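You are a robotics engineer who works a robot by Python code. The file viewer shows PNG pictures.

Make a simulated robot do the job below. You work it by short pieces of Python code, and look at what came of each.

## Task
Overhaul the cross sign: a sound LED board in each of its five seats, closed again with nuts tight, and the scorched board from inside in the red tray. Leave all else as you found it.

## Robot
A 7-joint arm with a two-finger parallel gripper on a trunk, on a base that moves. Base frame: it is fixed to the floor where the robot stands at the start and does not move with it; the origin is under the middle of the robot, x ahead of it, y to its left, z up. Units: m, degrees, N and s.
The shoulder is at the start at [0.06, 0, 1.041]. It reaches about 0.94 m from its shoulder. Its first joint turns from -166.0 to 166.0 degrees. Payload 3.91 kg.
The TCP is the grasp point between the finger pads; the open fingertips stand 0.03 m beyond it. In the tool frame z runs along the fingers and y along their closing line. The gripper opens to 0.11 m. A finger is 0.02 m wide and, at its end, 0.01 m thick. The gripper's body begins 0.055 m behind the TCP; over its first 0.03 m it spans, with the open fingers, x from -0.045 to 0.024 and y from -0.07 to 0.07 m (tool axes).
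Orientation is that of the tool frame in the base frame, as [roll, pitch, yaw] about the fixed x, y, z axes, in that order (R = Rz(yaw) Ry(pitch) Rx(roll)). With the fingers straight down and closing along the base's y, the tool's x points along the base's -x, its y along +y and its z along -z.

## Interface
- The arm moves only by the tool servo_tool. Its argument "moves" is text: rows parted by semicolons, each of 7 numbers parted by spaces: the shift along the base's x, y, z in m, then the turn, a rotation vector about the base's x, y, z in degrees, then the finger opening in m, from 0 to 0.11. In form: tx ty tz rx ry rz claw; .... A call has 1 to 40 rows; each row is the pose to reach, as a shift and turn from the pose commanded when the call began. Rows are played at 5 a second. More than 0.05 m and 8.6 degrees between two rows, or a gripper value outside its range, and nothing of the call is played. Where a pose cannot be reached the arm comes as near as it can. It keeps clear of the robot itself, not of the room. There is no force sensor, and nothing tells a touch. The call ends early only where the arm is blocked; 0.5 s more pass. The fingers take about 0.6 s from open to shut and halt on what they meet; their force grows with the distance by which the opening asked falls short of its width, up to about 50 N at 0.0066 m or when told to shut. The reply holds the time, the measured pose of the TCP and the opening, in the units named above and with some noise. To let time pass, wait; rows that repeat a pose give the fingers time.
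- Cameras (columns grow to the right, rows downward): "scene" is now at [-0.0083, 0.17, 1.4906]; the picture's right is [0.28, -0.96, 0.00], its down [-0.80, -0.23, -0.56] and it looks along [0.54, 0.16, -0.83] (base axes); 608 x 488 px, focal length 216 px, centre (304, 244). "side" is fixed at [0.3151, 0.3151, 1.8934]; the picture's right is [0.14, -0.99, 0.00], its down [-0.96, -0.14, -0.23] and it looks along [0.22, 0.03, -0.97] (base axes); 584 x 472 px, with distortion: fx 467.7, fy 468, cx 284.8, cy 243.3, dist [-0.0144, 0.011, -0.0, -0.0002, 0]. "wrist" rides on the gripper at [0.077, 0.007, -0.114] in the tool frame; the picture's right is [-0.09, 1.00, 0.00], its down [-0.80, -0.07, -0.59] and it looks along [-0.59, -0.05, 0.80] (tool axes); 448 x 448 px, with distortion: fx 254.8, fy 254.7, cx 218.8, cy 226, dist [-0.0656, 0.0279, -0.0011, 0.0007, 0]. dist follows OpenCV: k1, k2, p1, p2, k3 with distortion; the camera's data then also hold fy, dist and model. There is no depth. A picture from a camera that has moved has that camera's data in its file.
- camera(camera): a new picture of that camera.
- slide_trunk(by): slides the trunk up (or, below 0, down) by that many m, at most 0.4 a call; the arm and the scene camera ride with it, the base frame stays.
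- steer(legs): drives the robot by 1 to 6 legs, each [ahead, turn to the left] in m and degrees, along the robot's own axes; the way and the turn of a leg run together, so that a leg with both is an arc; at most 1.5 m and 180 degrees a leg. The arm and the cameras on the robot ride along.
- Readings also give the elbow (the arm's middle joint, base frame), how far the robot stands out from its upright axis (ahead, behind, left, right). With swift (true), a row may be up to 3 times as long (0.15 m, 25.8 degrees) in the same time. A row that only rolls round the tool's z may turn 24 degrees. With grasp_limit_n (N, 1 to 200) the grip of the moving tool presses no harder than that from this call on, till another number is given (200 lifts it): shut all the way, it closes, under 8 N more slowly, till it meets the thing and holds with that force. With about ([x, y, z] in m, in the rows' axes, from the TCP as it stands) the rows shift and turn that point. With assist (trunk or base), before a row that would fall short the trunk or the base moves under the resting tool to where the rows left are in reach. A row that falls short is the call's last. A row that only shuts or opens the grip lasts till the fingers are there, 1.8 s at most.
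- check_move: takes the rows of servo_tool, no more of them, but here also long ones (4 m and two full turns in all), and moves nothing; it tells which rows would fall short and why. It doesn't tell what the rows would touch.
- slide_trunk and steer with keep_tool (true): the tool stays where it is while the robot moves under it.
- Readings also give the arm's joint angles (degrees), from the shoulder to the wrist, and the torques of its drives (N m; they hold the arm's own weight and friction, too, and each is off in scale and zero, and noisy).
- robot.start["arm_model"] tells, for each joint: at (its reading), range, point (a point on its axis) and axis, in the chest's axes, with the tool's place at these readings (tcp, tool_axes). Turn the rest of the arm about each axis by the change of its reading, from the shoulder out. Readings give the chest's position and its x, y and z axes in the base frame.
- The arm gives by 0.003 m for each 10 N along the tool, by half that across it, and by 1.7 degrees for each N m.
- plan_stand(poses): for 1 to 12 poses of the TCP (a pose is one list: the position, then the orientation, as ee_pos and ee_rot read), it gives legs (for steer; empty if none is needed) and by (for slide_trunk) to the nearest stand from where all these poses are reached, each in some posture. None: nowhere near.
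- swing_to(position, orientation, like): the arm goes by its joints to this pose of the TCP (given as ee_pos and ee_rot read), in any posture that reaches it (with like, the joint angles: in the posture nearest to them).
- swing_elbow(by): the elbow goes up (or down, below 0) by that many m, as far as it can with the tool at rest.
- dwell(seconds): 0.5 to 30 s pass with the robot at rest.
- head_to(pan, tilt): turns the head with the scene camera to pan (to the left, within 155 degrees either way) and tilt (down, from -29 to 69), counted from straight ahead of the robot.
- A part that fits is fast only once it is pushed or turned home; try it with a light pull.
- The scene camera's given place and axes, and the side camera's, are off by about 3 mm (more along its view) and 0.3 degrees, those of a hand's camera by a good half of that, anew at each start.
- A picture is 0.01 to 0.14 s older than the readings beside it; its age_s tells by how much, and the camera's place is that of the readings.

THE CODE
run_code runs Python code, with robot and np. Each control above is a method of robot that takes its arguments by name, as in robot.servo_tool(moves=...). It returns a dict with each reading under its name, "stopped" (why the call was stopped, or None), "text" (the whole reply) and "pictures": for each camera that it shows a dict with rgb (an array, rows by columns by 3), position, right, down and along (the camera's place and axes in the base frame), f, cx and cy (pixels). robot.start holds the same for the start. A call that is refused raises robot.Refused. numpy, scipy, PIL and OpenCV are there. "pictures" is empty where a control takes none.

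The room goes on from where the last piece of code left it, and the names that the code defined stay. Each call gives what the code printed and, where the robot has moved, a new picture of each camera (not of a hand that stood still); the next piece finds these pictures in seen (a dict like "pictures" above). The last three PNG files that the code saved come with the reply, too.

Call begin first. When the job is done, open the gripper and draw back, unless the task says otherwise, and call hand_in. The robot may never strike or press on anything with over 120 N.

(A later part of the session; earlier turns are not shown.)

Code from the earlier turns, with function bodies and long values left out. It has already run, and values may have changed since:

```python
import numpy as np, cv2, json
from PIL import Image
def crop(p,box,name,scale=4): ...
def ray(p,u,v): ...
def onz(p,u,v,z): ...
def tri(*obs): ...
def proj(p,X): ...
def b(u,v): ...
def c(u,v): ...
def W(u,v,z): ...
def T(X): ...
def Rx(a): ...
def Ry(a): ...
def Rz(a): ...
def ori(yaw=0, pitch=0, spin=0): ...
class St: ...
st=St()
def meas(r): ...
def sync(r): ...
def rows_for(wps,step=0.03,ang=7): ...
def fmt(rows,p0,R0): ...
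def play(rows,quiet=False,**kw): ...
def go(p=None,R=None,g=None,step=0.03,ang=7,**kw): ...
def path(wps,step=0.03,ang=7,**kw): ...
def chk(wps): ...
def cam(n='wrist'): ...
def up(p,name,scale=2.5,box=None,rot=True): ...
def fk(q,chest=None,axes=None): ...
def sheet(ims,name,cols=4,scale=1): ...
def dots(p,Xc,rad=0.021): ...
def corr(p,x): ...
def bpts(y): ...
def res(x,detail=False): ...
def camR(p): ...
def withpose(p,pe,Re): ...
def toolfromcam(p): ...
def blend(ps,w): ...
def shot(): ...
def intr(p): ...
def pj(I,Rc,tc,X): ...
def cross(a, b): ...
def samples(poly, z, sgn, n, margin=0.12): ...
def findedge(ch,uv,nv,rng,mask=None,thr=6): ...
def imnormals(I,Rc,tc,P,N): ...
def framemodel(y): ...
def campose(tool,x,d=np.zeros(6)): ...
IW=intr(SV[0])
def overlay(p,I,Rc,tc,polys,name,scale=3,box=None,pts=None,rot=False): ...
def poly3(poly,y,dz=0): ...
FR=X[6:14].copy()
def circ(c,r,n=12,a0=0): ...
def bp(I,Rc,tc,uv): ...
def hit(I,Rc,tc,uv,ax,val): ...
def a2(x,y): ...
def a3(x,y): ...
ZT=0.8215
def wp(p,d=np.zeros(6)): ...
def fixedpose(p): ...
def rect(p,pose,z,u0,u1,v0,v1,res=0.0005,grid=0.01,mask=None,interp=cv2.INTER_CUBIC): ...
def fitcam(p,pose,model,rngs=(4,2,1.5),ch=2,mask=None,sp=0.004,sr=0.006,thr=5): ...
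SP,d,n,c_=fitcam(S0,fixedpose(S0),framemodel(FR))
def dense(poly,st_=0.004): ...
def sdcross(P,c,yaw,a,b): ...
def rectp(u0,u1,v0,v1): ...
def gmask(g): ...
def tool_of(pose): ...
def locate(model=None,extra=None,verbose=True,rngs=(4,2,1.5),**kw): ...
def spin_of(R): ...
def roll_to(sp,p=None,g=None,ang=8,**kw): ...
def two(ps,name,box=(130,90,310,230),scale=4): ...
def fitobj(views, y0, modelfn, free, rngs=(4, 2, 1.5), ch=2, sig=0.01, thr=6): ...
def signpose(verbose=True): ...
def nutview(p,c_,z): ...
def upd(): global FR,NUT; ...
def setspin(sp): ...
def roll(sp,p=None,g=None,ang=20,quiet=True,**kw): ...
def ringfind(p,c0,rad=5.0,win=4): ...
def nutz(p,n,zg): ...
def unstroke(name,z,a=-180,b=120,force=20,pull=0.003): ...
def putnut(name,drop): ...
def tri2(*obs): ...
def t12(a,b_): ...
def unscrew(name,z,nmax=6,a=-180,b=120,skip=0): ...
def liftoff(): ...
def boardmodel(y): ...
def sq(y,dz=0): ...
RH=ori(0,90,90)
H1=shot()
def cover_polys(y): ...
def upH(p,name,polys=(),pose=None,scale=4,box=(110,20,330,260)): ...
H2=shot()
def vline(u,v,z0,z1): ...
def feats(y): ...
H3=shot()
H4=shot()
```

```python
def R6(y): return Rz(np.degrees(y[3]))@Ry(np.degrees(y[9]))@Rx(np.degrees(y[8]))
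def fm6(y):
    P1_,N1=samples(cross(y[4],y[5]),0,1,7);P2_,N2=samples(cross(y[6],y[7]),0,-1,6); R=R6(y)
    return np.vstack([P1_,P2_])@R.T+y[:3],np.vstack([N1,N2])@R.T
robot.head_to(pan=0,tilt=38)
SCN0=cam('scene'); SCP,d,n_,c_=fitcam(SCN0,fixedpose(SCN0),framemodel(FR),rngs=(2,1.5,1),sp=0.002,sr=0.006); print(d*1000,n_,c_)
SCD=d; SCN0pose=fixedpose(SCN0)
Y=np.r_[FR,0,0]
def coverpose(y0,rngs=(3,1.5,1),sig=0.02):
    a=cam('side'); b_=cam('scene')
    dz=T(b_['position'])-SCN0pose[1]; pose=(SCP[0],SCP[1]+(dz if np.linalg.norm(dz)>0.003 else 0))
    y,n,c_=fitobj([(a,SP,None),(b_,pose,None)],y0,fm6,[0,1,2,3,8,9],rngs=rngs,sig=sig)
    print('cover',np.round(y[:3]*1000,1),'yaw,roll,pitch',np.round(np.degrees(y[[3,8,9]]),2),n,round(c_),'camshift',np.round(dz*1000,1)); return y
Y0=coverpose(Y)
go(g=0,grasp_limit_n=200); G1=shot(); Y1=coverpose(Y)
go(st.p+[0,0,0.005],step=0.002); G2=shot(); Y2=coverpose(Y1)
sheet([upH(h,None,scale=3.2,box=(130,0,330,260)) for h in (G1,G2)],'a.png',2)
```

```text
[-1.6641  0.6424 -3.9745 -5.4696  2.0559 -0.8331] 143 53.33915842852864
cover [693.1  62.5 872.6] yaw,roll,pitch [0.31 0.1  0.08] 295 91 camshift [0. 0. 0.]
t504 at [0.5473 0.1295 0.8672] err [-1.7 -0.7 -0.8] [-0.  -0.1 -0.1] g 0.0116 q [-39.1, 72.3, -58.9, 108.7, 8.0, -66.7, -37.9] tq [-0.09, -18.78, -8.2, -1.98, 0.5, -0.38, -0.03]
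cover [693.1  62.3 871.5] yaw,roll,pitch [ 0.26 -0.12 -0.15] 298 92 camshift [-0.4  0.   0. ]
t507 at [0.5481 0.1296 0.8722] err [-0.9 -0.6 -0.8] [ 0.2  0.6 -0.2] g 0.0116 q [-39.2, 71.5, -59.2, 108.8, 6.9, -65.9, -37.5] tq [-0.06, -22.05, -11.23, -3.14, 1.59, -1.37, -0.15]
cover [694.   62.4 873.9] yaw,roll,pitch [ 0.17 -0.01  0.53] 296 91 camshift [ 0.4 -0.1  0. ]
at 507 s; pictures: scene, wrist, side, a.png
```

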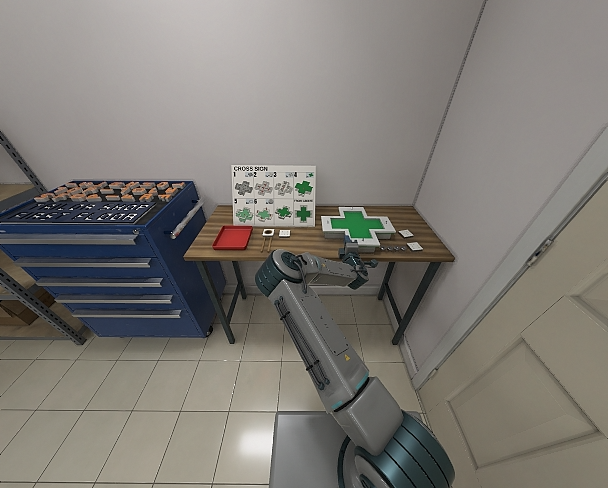

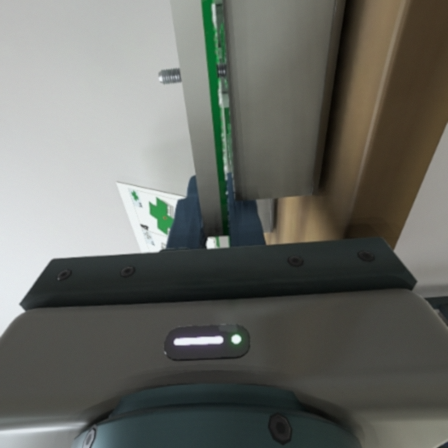

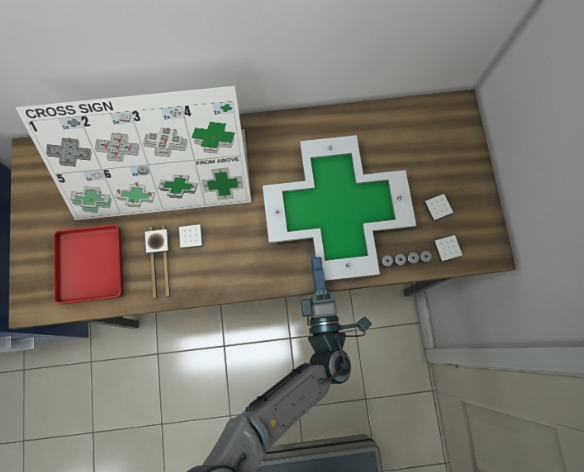

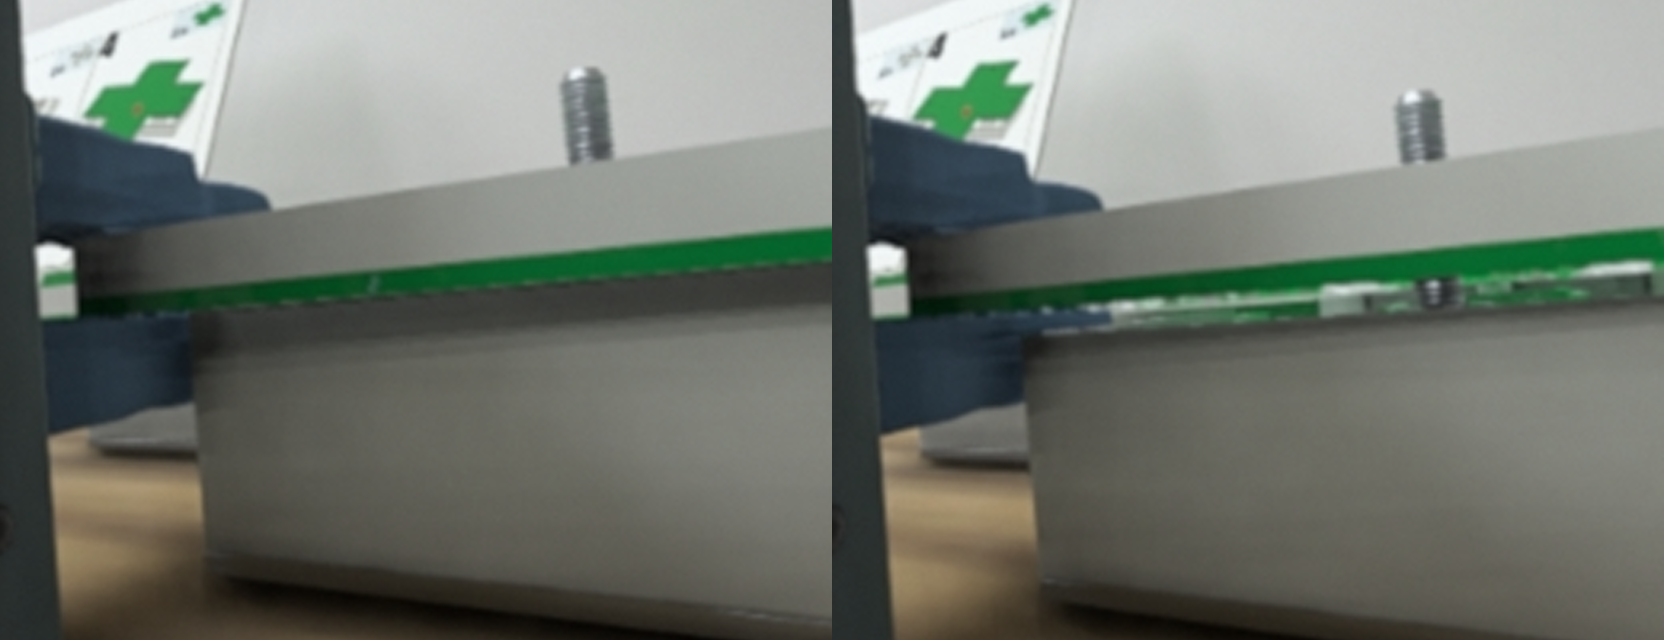

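```python
GP=st.p-[0,0,0.005]   # command at which the cover was gripped
RC1=Ry(-0.6)@RH
go(st.p+[0,0,0.004],RC1,step=0.002); G3=shot(); Y3=coverpose(Y2+np.r_[0,0,0.005,np.zeros(7)])
go(st.p+[0,0,0.006],step=0.002); G4=shot(); Y4=coverpose(Y3+np.r_[0,0,0.006,np.zeros(7)])
sheet([upH(h,None,scale=3.2,box=(130,0,330,260)) for h in (G3,G4)],'a.png',2)
```

```text
t510 at [0.5483 0.1298 0.8743] err [-0.7 -0.4 -2.7] [ 0.8  1.2 -0.1] g 0.0116 q [-39.7, 71.3, -60.0, 109.1, 6.3, -65.6, -36.2] tq [-0.29, -22.75, -12.04, -3.21, 2.05, -1.7, -0.32]
cover [693.1  62.5 877.1] yaw,roll,pitch [0.21 0.92 0.79] 302 96 camshift [ 0.6 -0.1 -1.2]
t512 at [0.5476 0.1308 0.8816] err [-1.4  0.6 -1.4] [ 0.7  1.3 -0.1] g 0.0116 q [-39.9, 70.5, -60.4, 109.4, 5.6, -65.4, -36.1] tq [0.37, -22.24, -12.35, -3.72, 1.98, -1.71, -0.28]
cover [692.7  61.8 883.6] yaw,roll,pitch [0.21 1.09 0.68] 301 102 camshift [ 0.6 -0.1 -1.2]
at 512 s; pictures: scene, wrist, side, a.png
```

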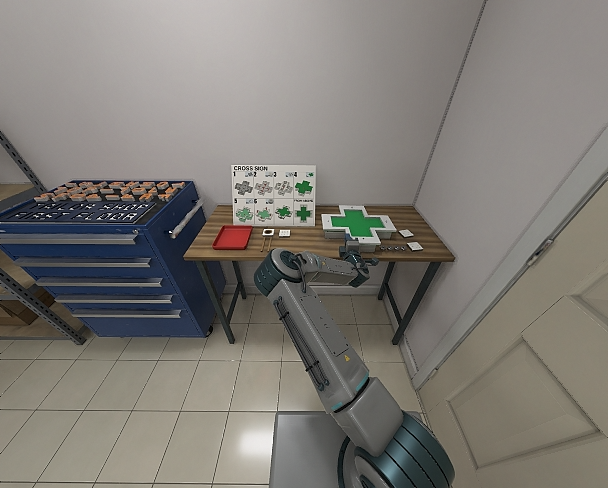

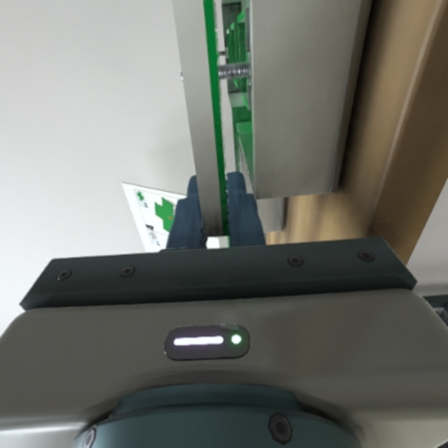

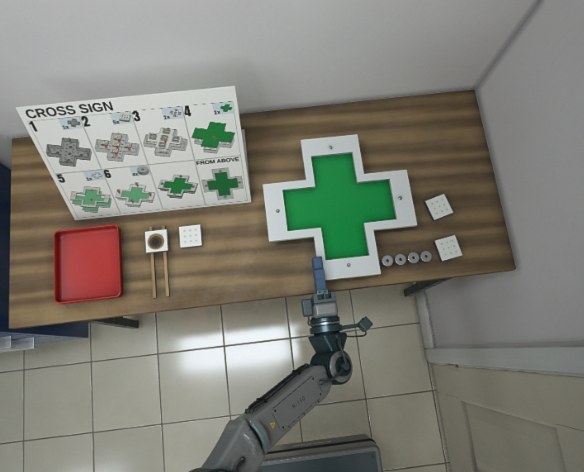

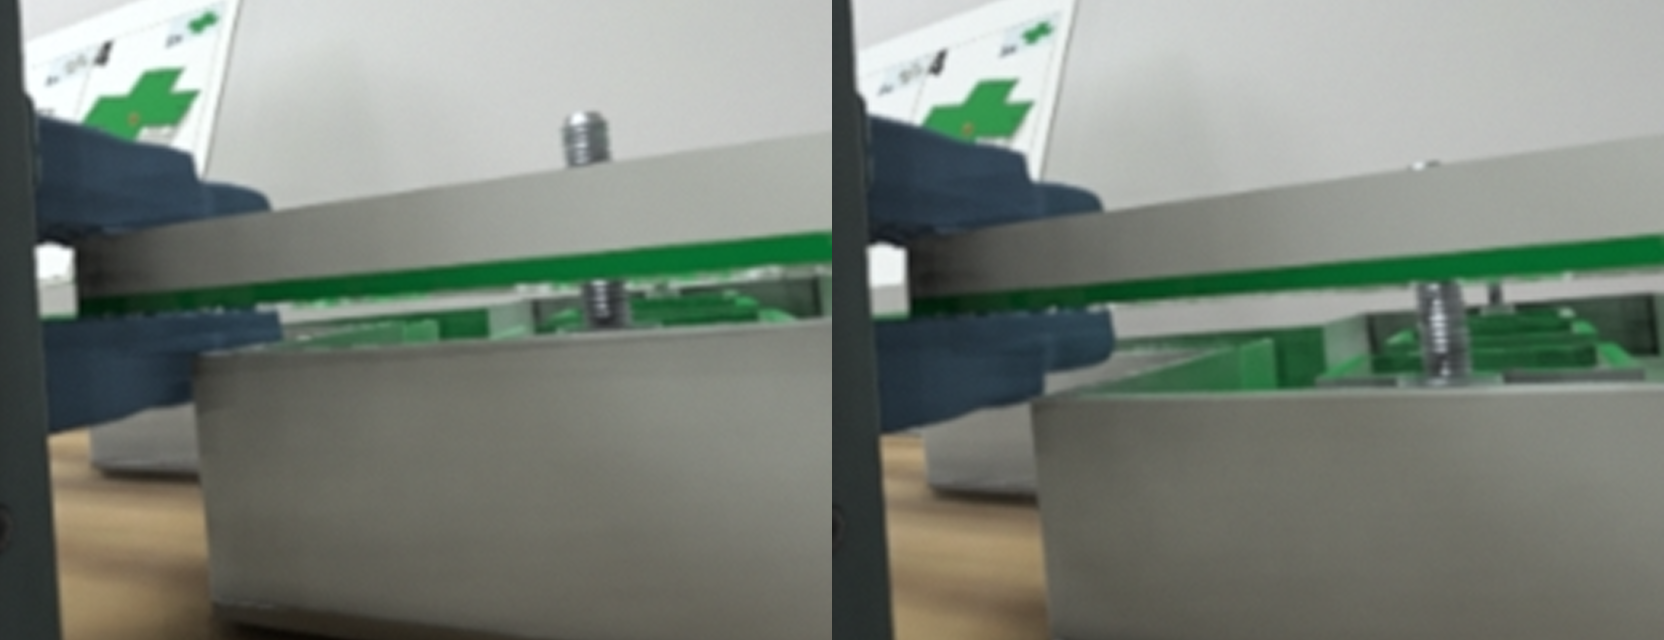

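```python
RC2=Rx(-1.0)@Ry(-1.3)@RH
go(st.p+[0,0,0.002],RC2,step=0.002); G5=shot(); Y5=coverpose(Y4+np.r_[0,0,0.005,np.zeros(7)])
go(st.p+[0,0,0.008],step=0.002); G6=shot(); Y6=coverpose(Y5+np.r_[0,0,0.008,np.zeros(7)])
go(st.p+[0,0,0.008],step=0.002); G7=shot(); Y7=coverpose(Y6+np.r_[0,0,0.008,np.zeros(7)])
go(st.p+[0,0,0.015],step=0.004); G8=shot(); Y8=coverpose(Y7+np.r_[0,0,0.015,np.zeros(7)])
sheet([upH(h,None,scale=3,box=(150,0,310,260)) for h in (G5,G6,G7,G8)],'a.png',2)
print(st.p,st.R)
```

```text
t515 at [0.5478 0.1286 0.8848] err [-1.2 -1.6 -0.2] [ 0.7  1.1 -0. ] g 0.0116 q [-40.0, 71.0, -60.8, 109.5, 6.5, -66.0, -36.9] tq [-0.26, -22.61, -12.36, -3.4, 2.08, -1.58, -0.34]
cover [692.   62.  889.4] yaw,roll,pitch [ 0.21  0.37 -0.08] 296 94 camshift [ 0.6 -0.1 -1.2]
t517 at [0.5472 0.1284 0.8905] err [-1.8 -1.8 -2.5] [ 0.6  1.1 -0. ] g 0.0116 q [-40.2, 70.1, -61.3, 109.6, 5.6, -65.6, -36.7] tq [-0.38, -22.45, -12.37, -3.52, 2.12, -1.58, -0.35]
cover [692.6  61.6 896.4] yaw,roll,pitch [ 0.19  0.23 -0.11] 298 87 camshift [ 0.6 -0.1 -1.2]
t520 at [0.5481 0.1294 0.8982] err [-0.9 -0.8 -2.8] [ 0.7  1.1 -0. ] g 0.0116 q [-40.5, 69.3, -61.7, 109.8, 4.9, -65.1, -36.6] tq [-0.14, -22.17, -12.4, -3.97, 2.03, -1.6, -0.37]
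cover [693.2  62.4 903.8] yaw,roll,pitch [0.15 0.03 0.08] 301 79 camshift [ 0.6 -0.1 -1.2]
t522 at [0.548  0.1287 0.913 ] err [-1.  -1.5 -3. ] [ 0.7  1.1 -0. ] g 0.0116 q [-40.8, 67.5, -62.7, 110.2, 3.2, -64.4, -36.3] tq [0.01, -21.61, -12.31, -4.05, 2.11, -1.65, -0.31]
cover [692.6  61.5 919.3] yaw,roll,pitch [0.11 0.12 0.01] 293 79 camshift [ 0.6 -0.1 -1.2]
[0.549  0.1302 0.916 ] [[ 0.      0.0227  0.9997]
 [-0.9998 -0.0174  0.0004]
 [ 0.0175 -0.9996  0.0227]]
at 522 s; pictures: scene, wrist, side, a.png
```

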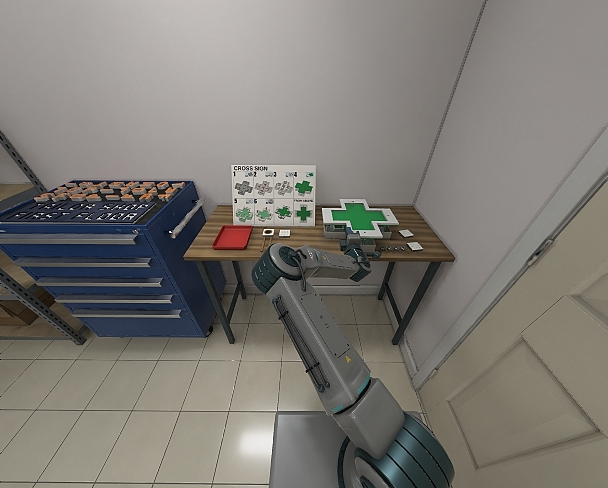

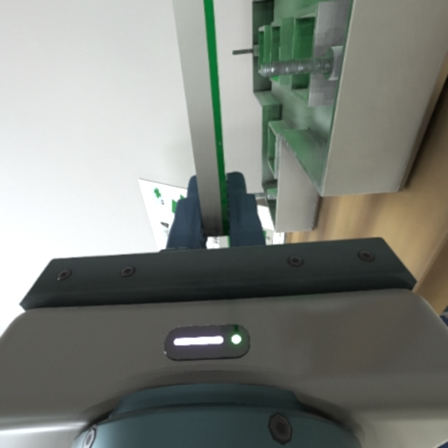

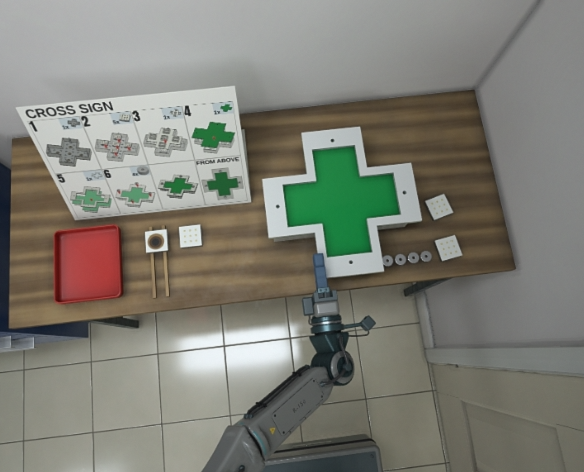

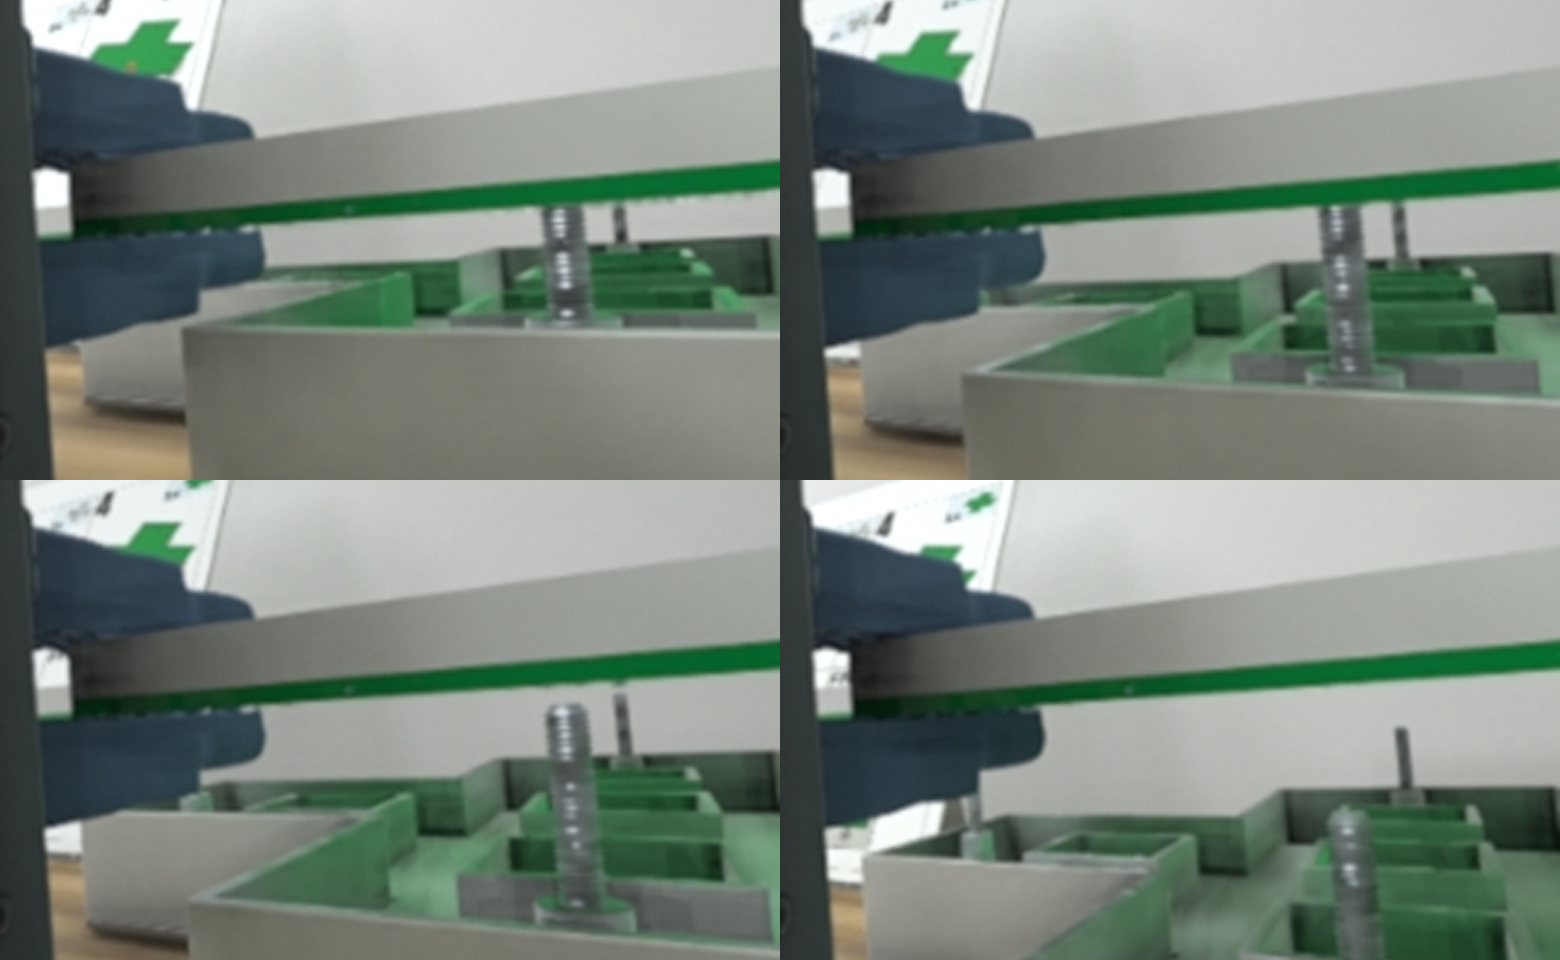

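```python
HOV_out=st.p.copy()
tgt=np.array([0.553,0.293]); d=tgt-Y8[:2]
go(st.p+[d[0],0,0.003],step=0.012); go(st.p+[0,d[1],0],step=0.015)
y=Y8.copy(); y[:2]=tgt; y[2]+=0.003; Y9=coverpose(y,rngs=(4,2,1))
go(st.p+[*(tgt-Y9[:2]),-0.045],step=0.008); y=Y9.copy(); y[:2]=tgt; y[2]-=0.045; Y10=coverpose(y)
Image.fromarray(rect(cam('side'),SP,0.865,0.36,0.9,-0.15,0.6,0.0006,0.05)).save('a.png')
```

```text
t527 at [0.4076 0.129  0.9199] err [-1.8 -1.2  0.9] [ 0.6  1.1 -0. ] g 0.0116 q [-49.7, 62.5, -65.4, 136.6, 3.1, -81.4, -36.9] tq [0.01, -17.71, -10.68, -3.0, 2.24, -1.55, -0.3]
t531 at [0.4079 0.3602 0.9164] err [-1.5 -1.5 -2.6] [ 0.6  1.1 -0. ] g 0.0116 q [-79.9, 61.2, -61.2, 126.6, 31.7, -50.6, -54.6] tq [-0.2, -18.1, -11.81, -2.91, 1.1, -2.21, -0.35]
cover [554.4 293.3 919.4] yaw,roll,pitch [ 0.17  0.26 -0.24] 286 77 camshift [0.5 0.2 0. ]
t533 at [0.4073 0.3608 0.8728] err [-0.8 -0.6 -1.2] [ 0.6  1.1 -0. ] g 0.0116 q [-78.1, 66.9, -57.2, 125.4, 35.7, -53.3, -52.7] tq [-0.36, -18.94, -11.62, -1.84, 1.24, -2.23, -0.33]
cover [553.7 292.7 876. ] yaw,roll,pitch [ 0.15 -0.03 -0.14] 273 72 camshift [0.5 0.2 0. ]
at 534 s; pictures: scene, wrist, side, a.png
```

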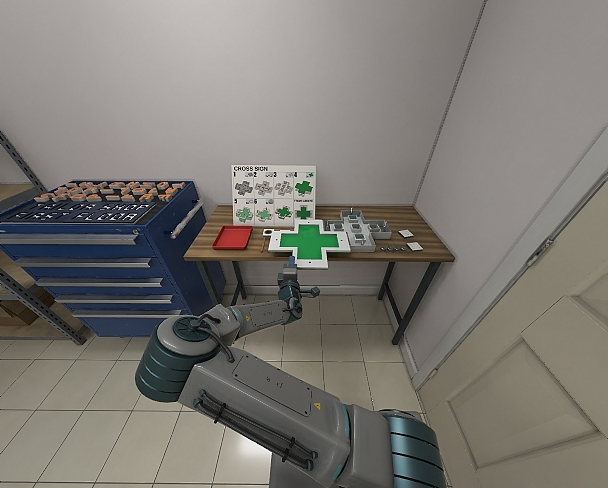

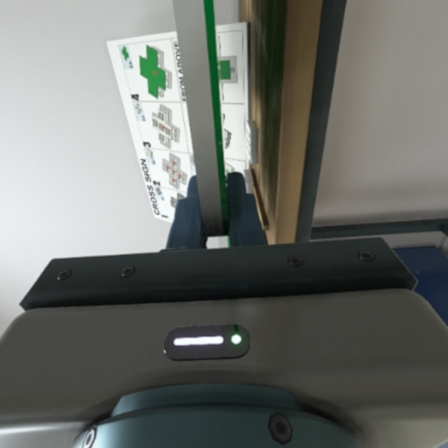

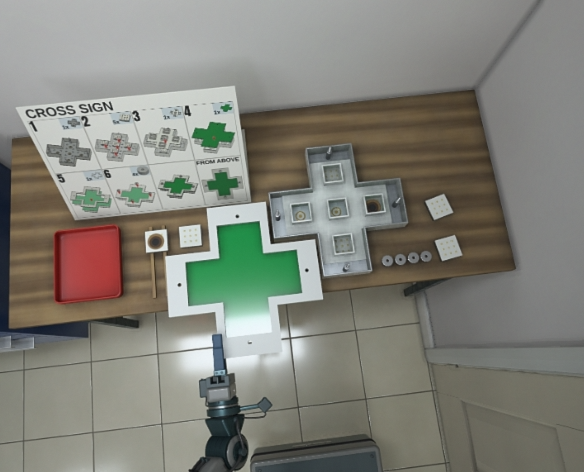

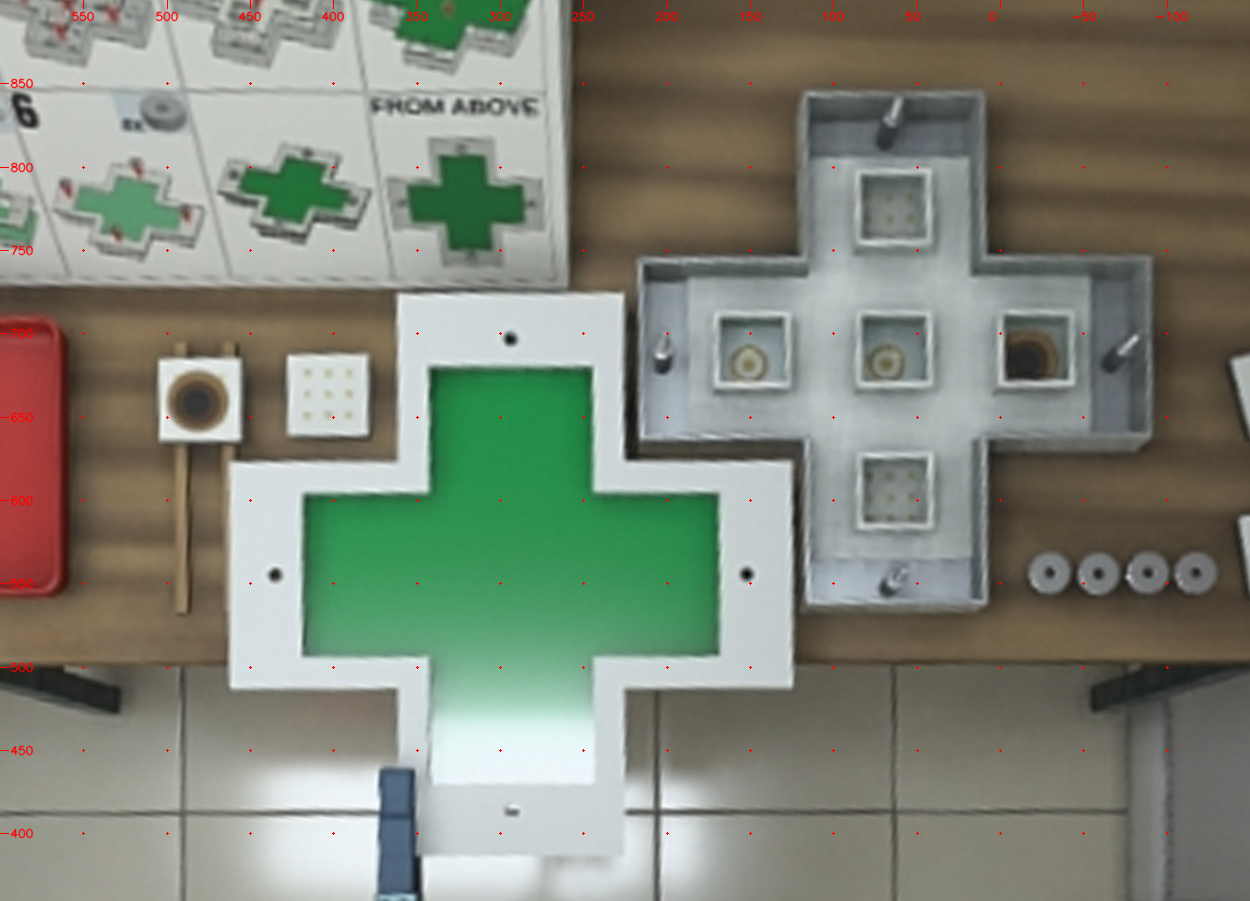

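```python
go(st.p+[0,0,-0.025],step=0.004); y=Y10.copy(); y[2]-=0.025; Y11=coverpose(y)
go((st.p[0],st.p[1],0.835),step=0.003); y=Y11.copy(); y[2]=0.837; Y12=coverpose(y); a=shot()
go((st.p[0],st.p[1],0.8292),RH,step=0.001); y=Y12.copy(); y[2]=0.8335; Y13=coverpose(y); b_=shot()
sheet([upH(h,None,scale=3,box=(150,0,310,260)) for h in (a,b_)],'a.png',2)
```

```text
t538 at [0.4067 0.3606 0.8467] err [-1.3 -0.8 -2.3] [ 0.7  1.1 -0. ] g 0.0116 q [-77.1, 70.3, -54.9, 124.2, 38.2, -54.7, -51.9] tq [-0.21, -19.35, -11.91, -1.46, 1.24, -2.11, -0.34]
cover [553.2 292.4 849.8] yaw,roll,pitch [ 0.12 -0.04 -0.36] 280 68 camshift [0.5 0.2 0. ]
t540 at [0.4071 0.361  0.834 ] err [-0.9 -0.4 -1. ] [ 0.6  1.1 -0. ] g 0.0116 q [-76.7, 72.0, -53.7, 123.5, 39.6, -55.3, -51.6] tq [-0.12, -19.18, -11.7, -1.48, 1.33, -2.17, -0.33]
cover [552.8 292.9 836.2] yaw,roll,pitch [ 0.19  0.32 -0.15] 279 69 camshift [0.4 0.3 0. ]
t543 at [0.4076 0.3618 0.8284] err [-0.4  0.4 -0.8] [ 0.   0.2 -0.1] g 0.0116 q [-76.4, 72.3, -53.2, 123.3, 39.7, -55.2, -51.3] tq [0.35, -18.59, -10.57, -1.14, 1.21, -1.48, -0.08]
cover [552.5 293.1 830.3] yaw,roll,pitch [0.19 0.43 0.23] 281 86 camshift [0.2 0.3 0. ]
at 544 s; pictures: scene, wrist, side, a.png
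```

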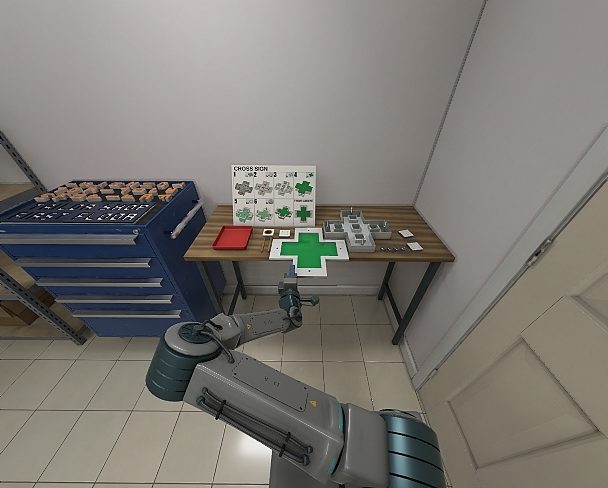

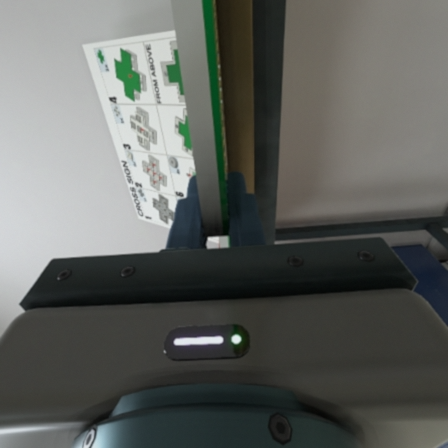

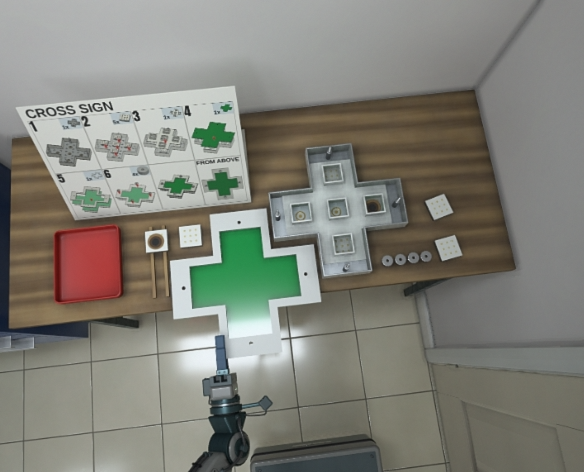

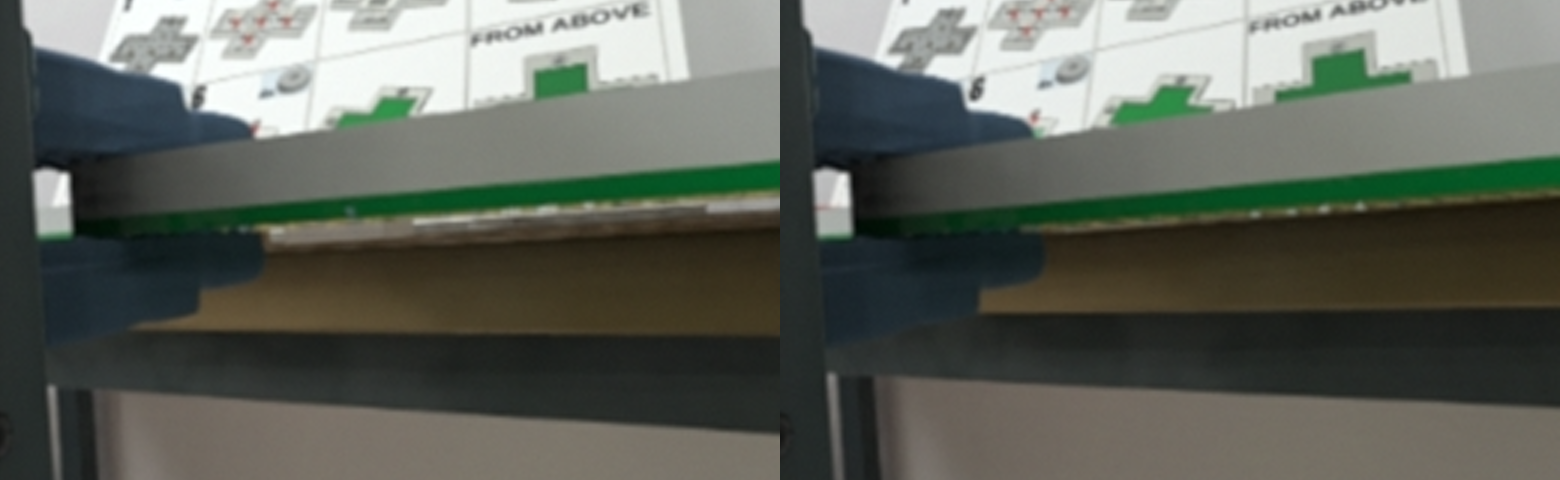

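```python
go(st.p+[0,0,-0.0008]); PUT=st.p.copy(); PUTimg=shot()
go(g=0.03); a=shot(); Y14=coverpose(Y13)
go(st.p+[-0.075,0,0],step=0.01); b_=shot(); Y15=coverpose(Y14); SIDE_lying=cam('side')
sheet([upH(h,None,scale=3,box=(150,0,310,260)) for h in (a,b_)],'a.png',2); print(PUT)
```

```text
t546 at [0.4064 0.3614 0.8271] err [-1.6  0.  -1.3] [ 0.1  0.1 -0.1] g 0.0116 q [-76.4, 72.5, -53.2, 123.1, 40.0, -55.3, -51.4] tq [-0.29, -18.75, -10.39, -1.08, 1.11, -1.42, -0.09]
t547 at [0.4065 0.36   0.8277] err [-1.5 -1.5 -0.7] [ 0.1  0.1 -0.1] g 0.0302 q [-76.3, 72.4, -53.2, 123.2, 39.8, -55.3, -51.3] tq [-0.41, -17.36, -8.72, -0.84, 0.76, -1.0, -0.07]
cover [552.7 293.3 828.8] yaw,roll,pitch [ 0.15 -0.17  0.01] 285 77 camshift [-0.   0.2  0. ]
t549 at [0.3319 0.3612 0.8283] err [-1.1 -0.2 -0.1] [ 0.1  0.1 -0.1] g 0.0302 q [-85.0, 70.5, -50.7, 133.9, 45.5, -58.8, -50.6] tq [-0.04, -16.61, -7.88, 0.05, 0.78, -0.88, -0.07]
cover [552.7 293.2 828.9] yaw,roll,pitch [ 0.16 -0.14  0.07] 290 83 camshift [-0.2  0.1  0. ]
[0.408  0.3614 0.8284]
at 549 s; pictures: scene, wrist, side, a.png
```

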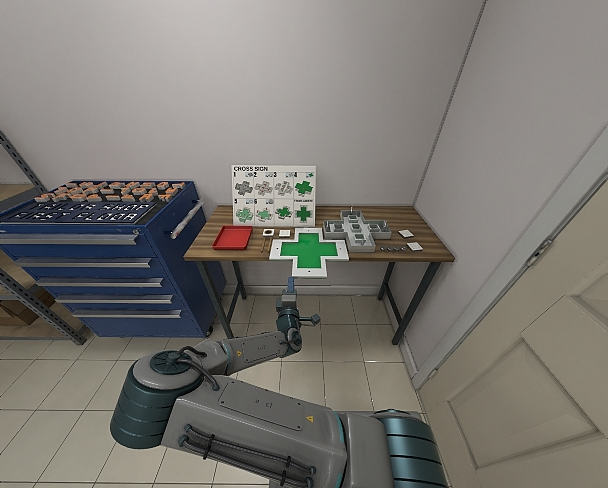

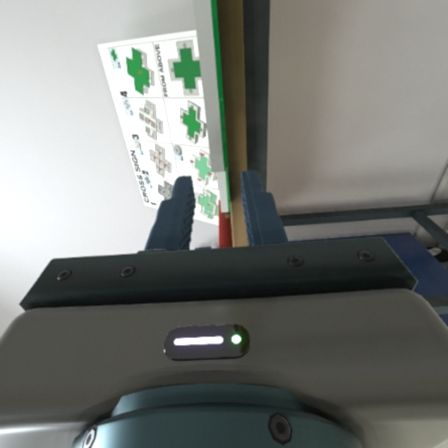

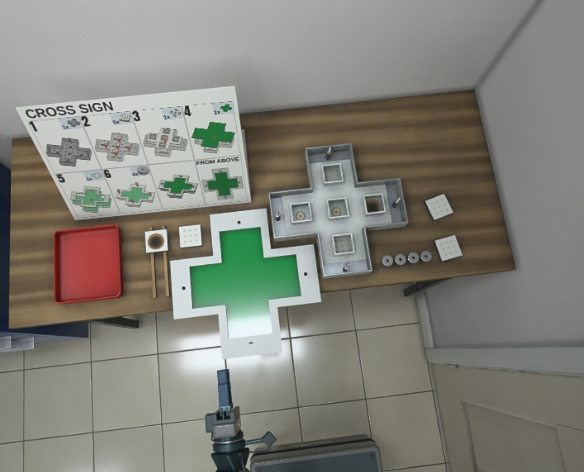

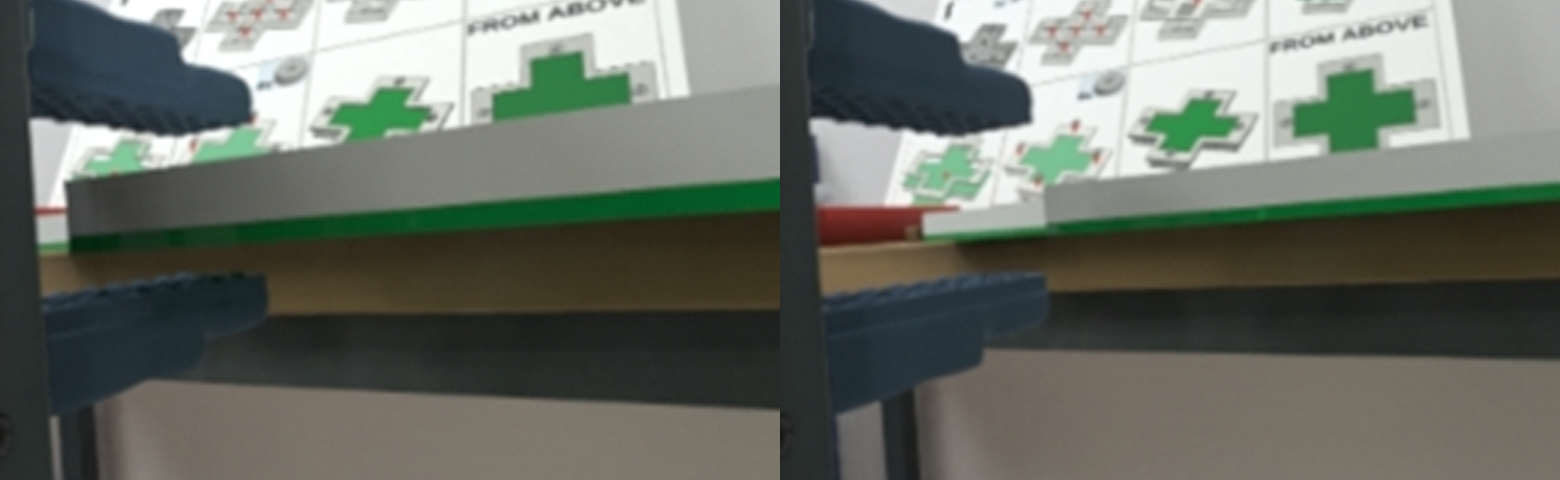

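```python
ZT=0.819
wps=[((0.333,0.3614,0.95),RH),((0.42,0.25,1.0),ori(0,60,60)),((0.38,0.17,1.0),ori(0,20,20)),((0.30,0.16,1.0),ori(0,0,0))]
chk(wps); path(wps); st.sp=0; print(st.last['text'])
```

```text
every row is in reach
t555 at [0.2989 0.1608 1.0007] err [-1.1  0.8  0.7] [ 0.  -0.  -0.1] g 0.0302 q [-45.8, 15.6, -54.4, 106.8, 14.0, 64.6, -13.2] tq [-0.12, -10.16, -2.0, -6.92, 0.13, -0.06, 0.02]
time: 554.6
ee_pos: [0.2471, 0.2327, 1.0007]
ee_rot: [180.0, 0.0, -165.1]
gripper_width: 0.0302
joint angles: [-45.8, 15.6, -54.4, 106.8, 14.0, 64.6, -13.2]
joint torques: [-0.12, -10.16, -2.0, -6.92, 0.13, -0.06, 0.02]
elbow: [-0.0851, 0.2126, 1.3215]
joints allow a turn about the tool's z of: [230.0, -170.0]
trunk travel left (down, up): [-0.407, 0.203]
robot x, y, heading: [-0.2341, 0.1028, 15.3]
stands out: [0.542, 0.253, 0.258, 0.258]
chest position: [-0.2284, 0.104, 0.9607]
chest axes: [[0.9642, 0.2651, 0.0001], [-0.2651, 0.9642, 0.0001], [0.0, -0.0001, 1.0]]
head pan, tilt: [0.1, 38.0]
at 555 s; pictures: scene, wrist, side
```

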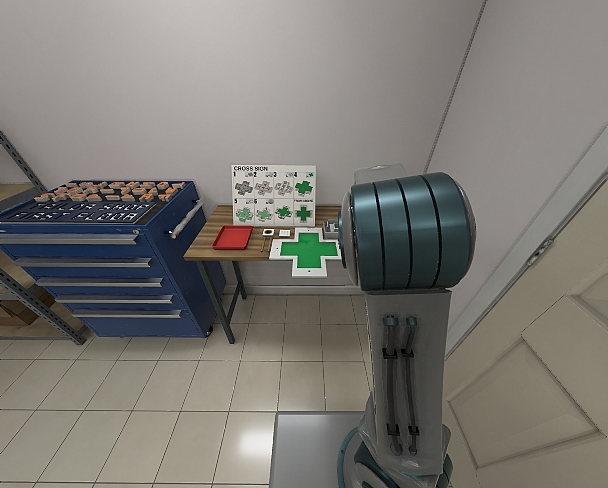

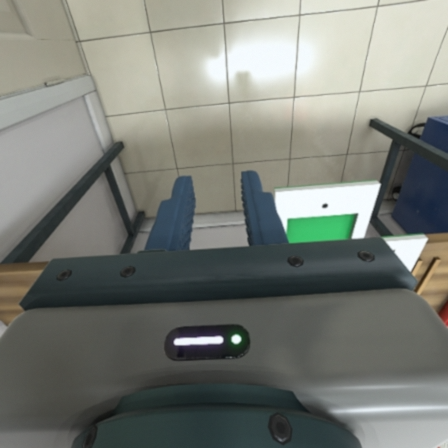

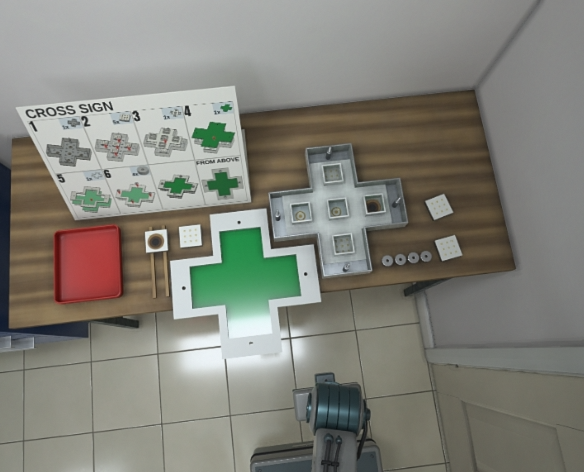

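```python
r=robot.slide_trunk(by=0.10); r=robot.steer(legs=[[0.34,0]]); sync(r); print(r['stopped'],st.p,T([*r['robot x, y, heading'][:2],0]),r['joint angles'])
robot.head_to(pan=-8,tilt=52)
IV=[]
for sp,pos,pit in [(0,(0.70,0.063,1.03),8),(0,(0.735,0.063,0.96),0),(90,(0.693,0.10,0.96),0),(150,(0.66,0.08,1.0),0),(-90,(0.693,0.02,0.96),0),(0,(0.70,0.063,0.93),30)]:
    go(pos,ori(0,pit,sp),g=0.11,quiet=True) if abs(sp-st.sp)<170 else (roll(0),go(pos,ori(0,pit,sp),quiet=True))
    st.sp=sp; IV.append(shot())
sheet([np.ascontiguousarray(p['rgb'][:250][::-1,::-1]) for p in IV],'a.png',2,2)
```

```text
None [0.6407 0.1624 1.0988] [0.147  0.1599 0.    ] [-45.3, 15.8, -53.9, 106.6, 14.1, 64.8, -13.4]
at 577 s; pictures: scene, wrist, side, a.png
```

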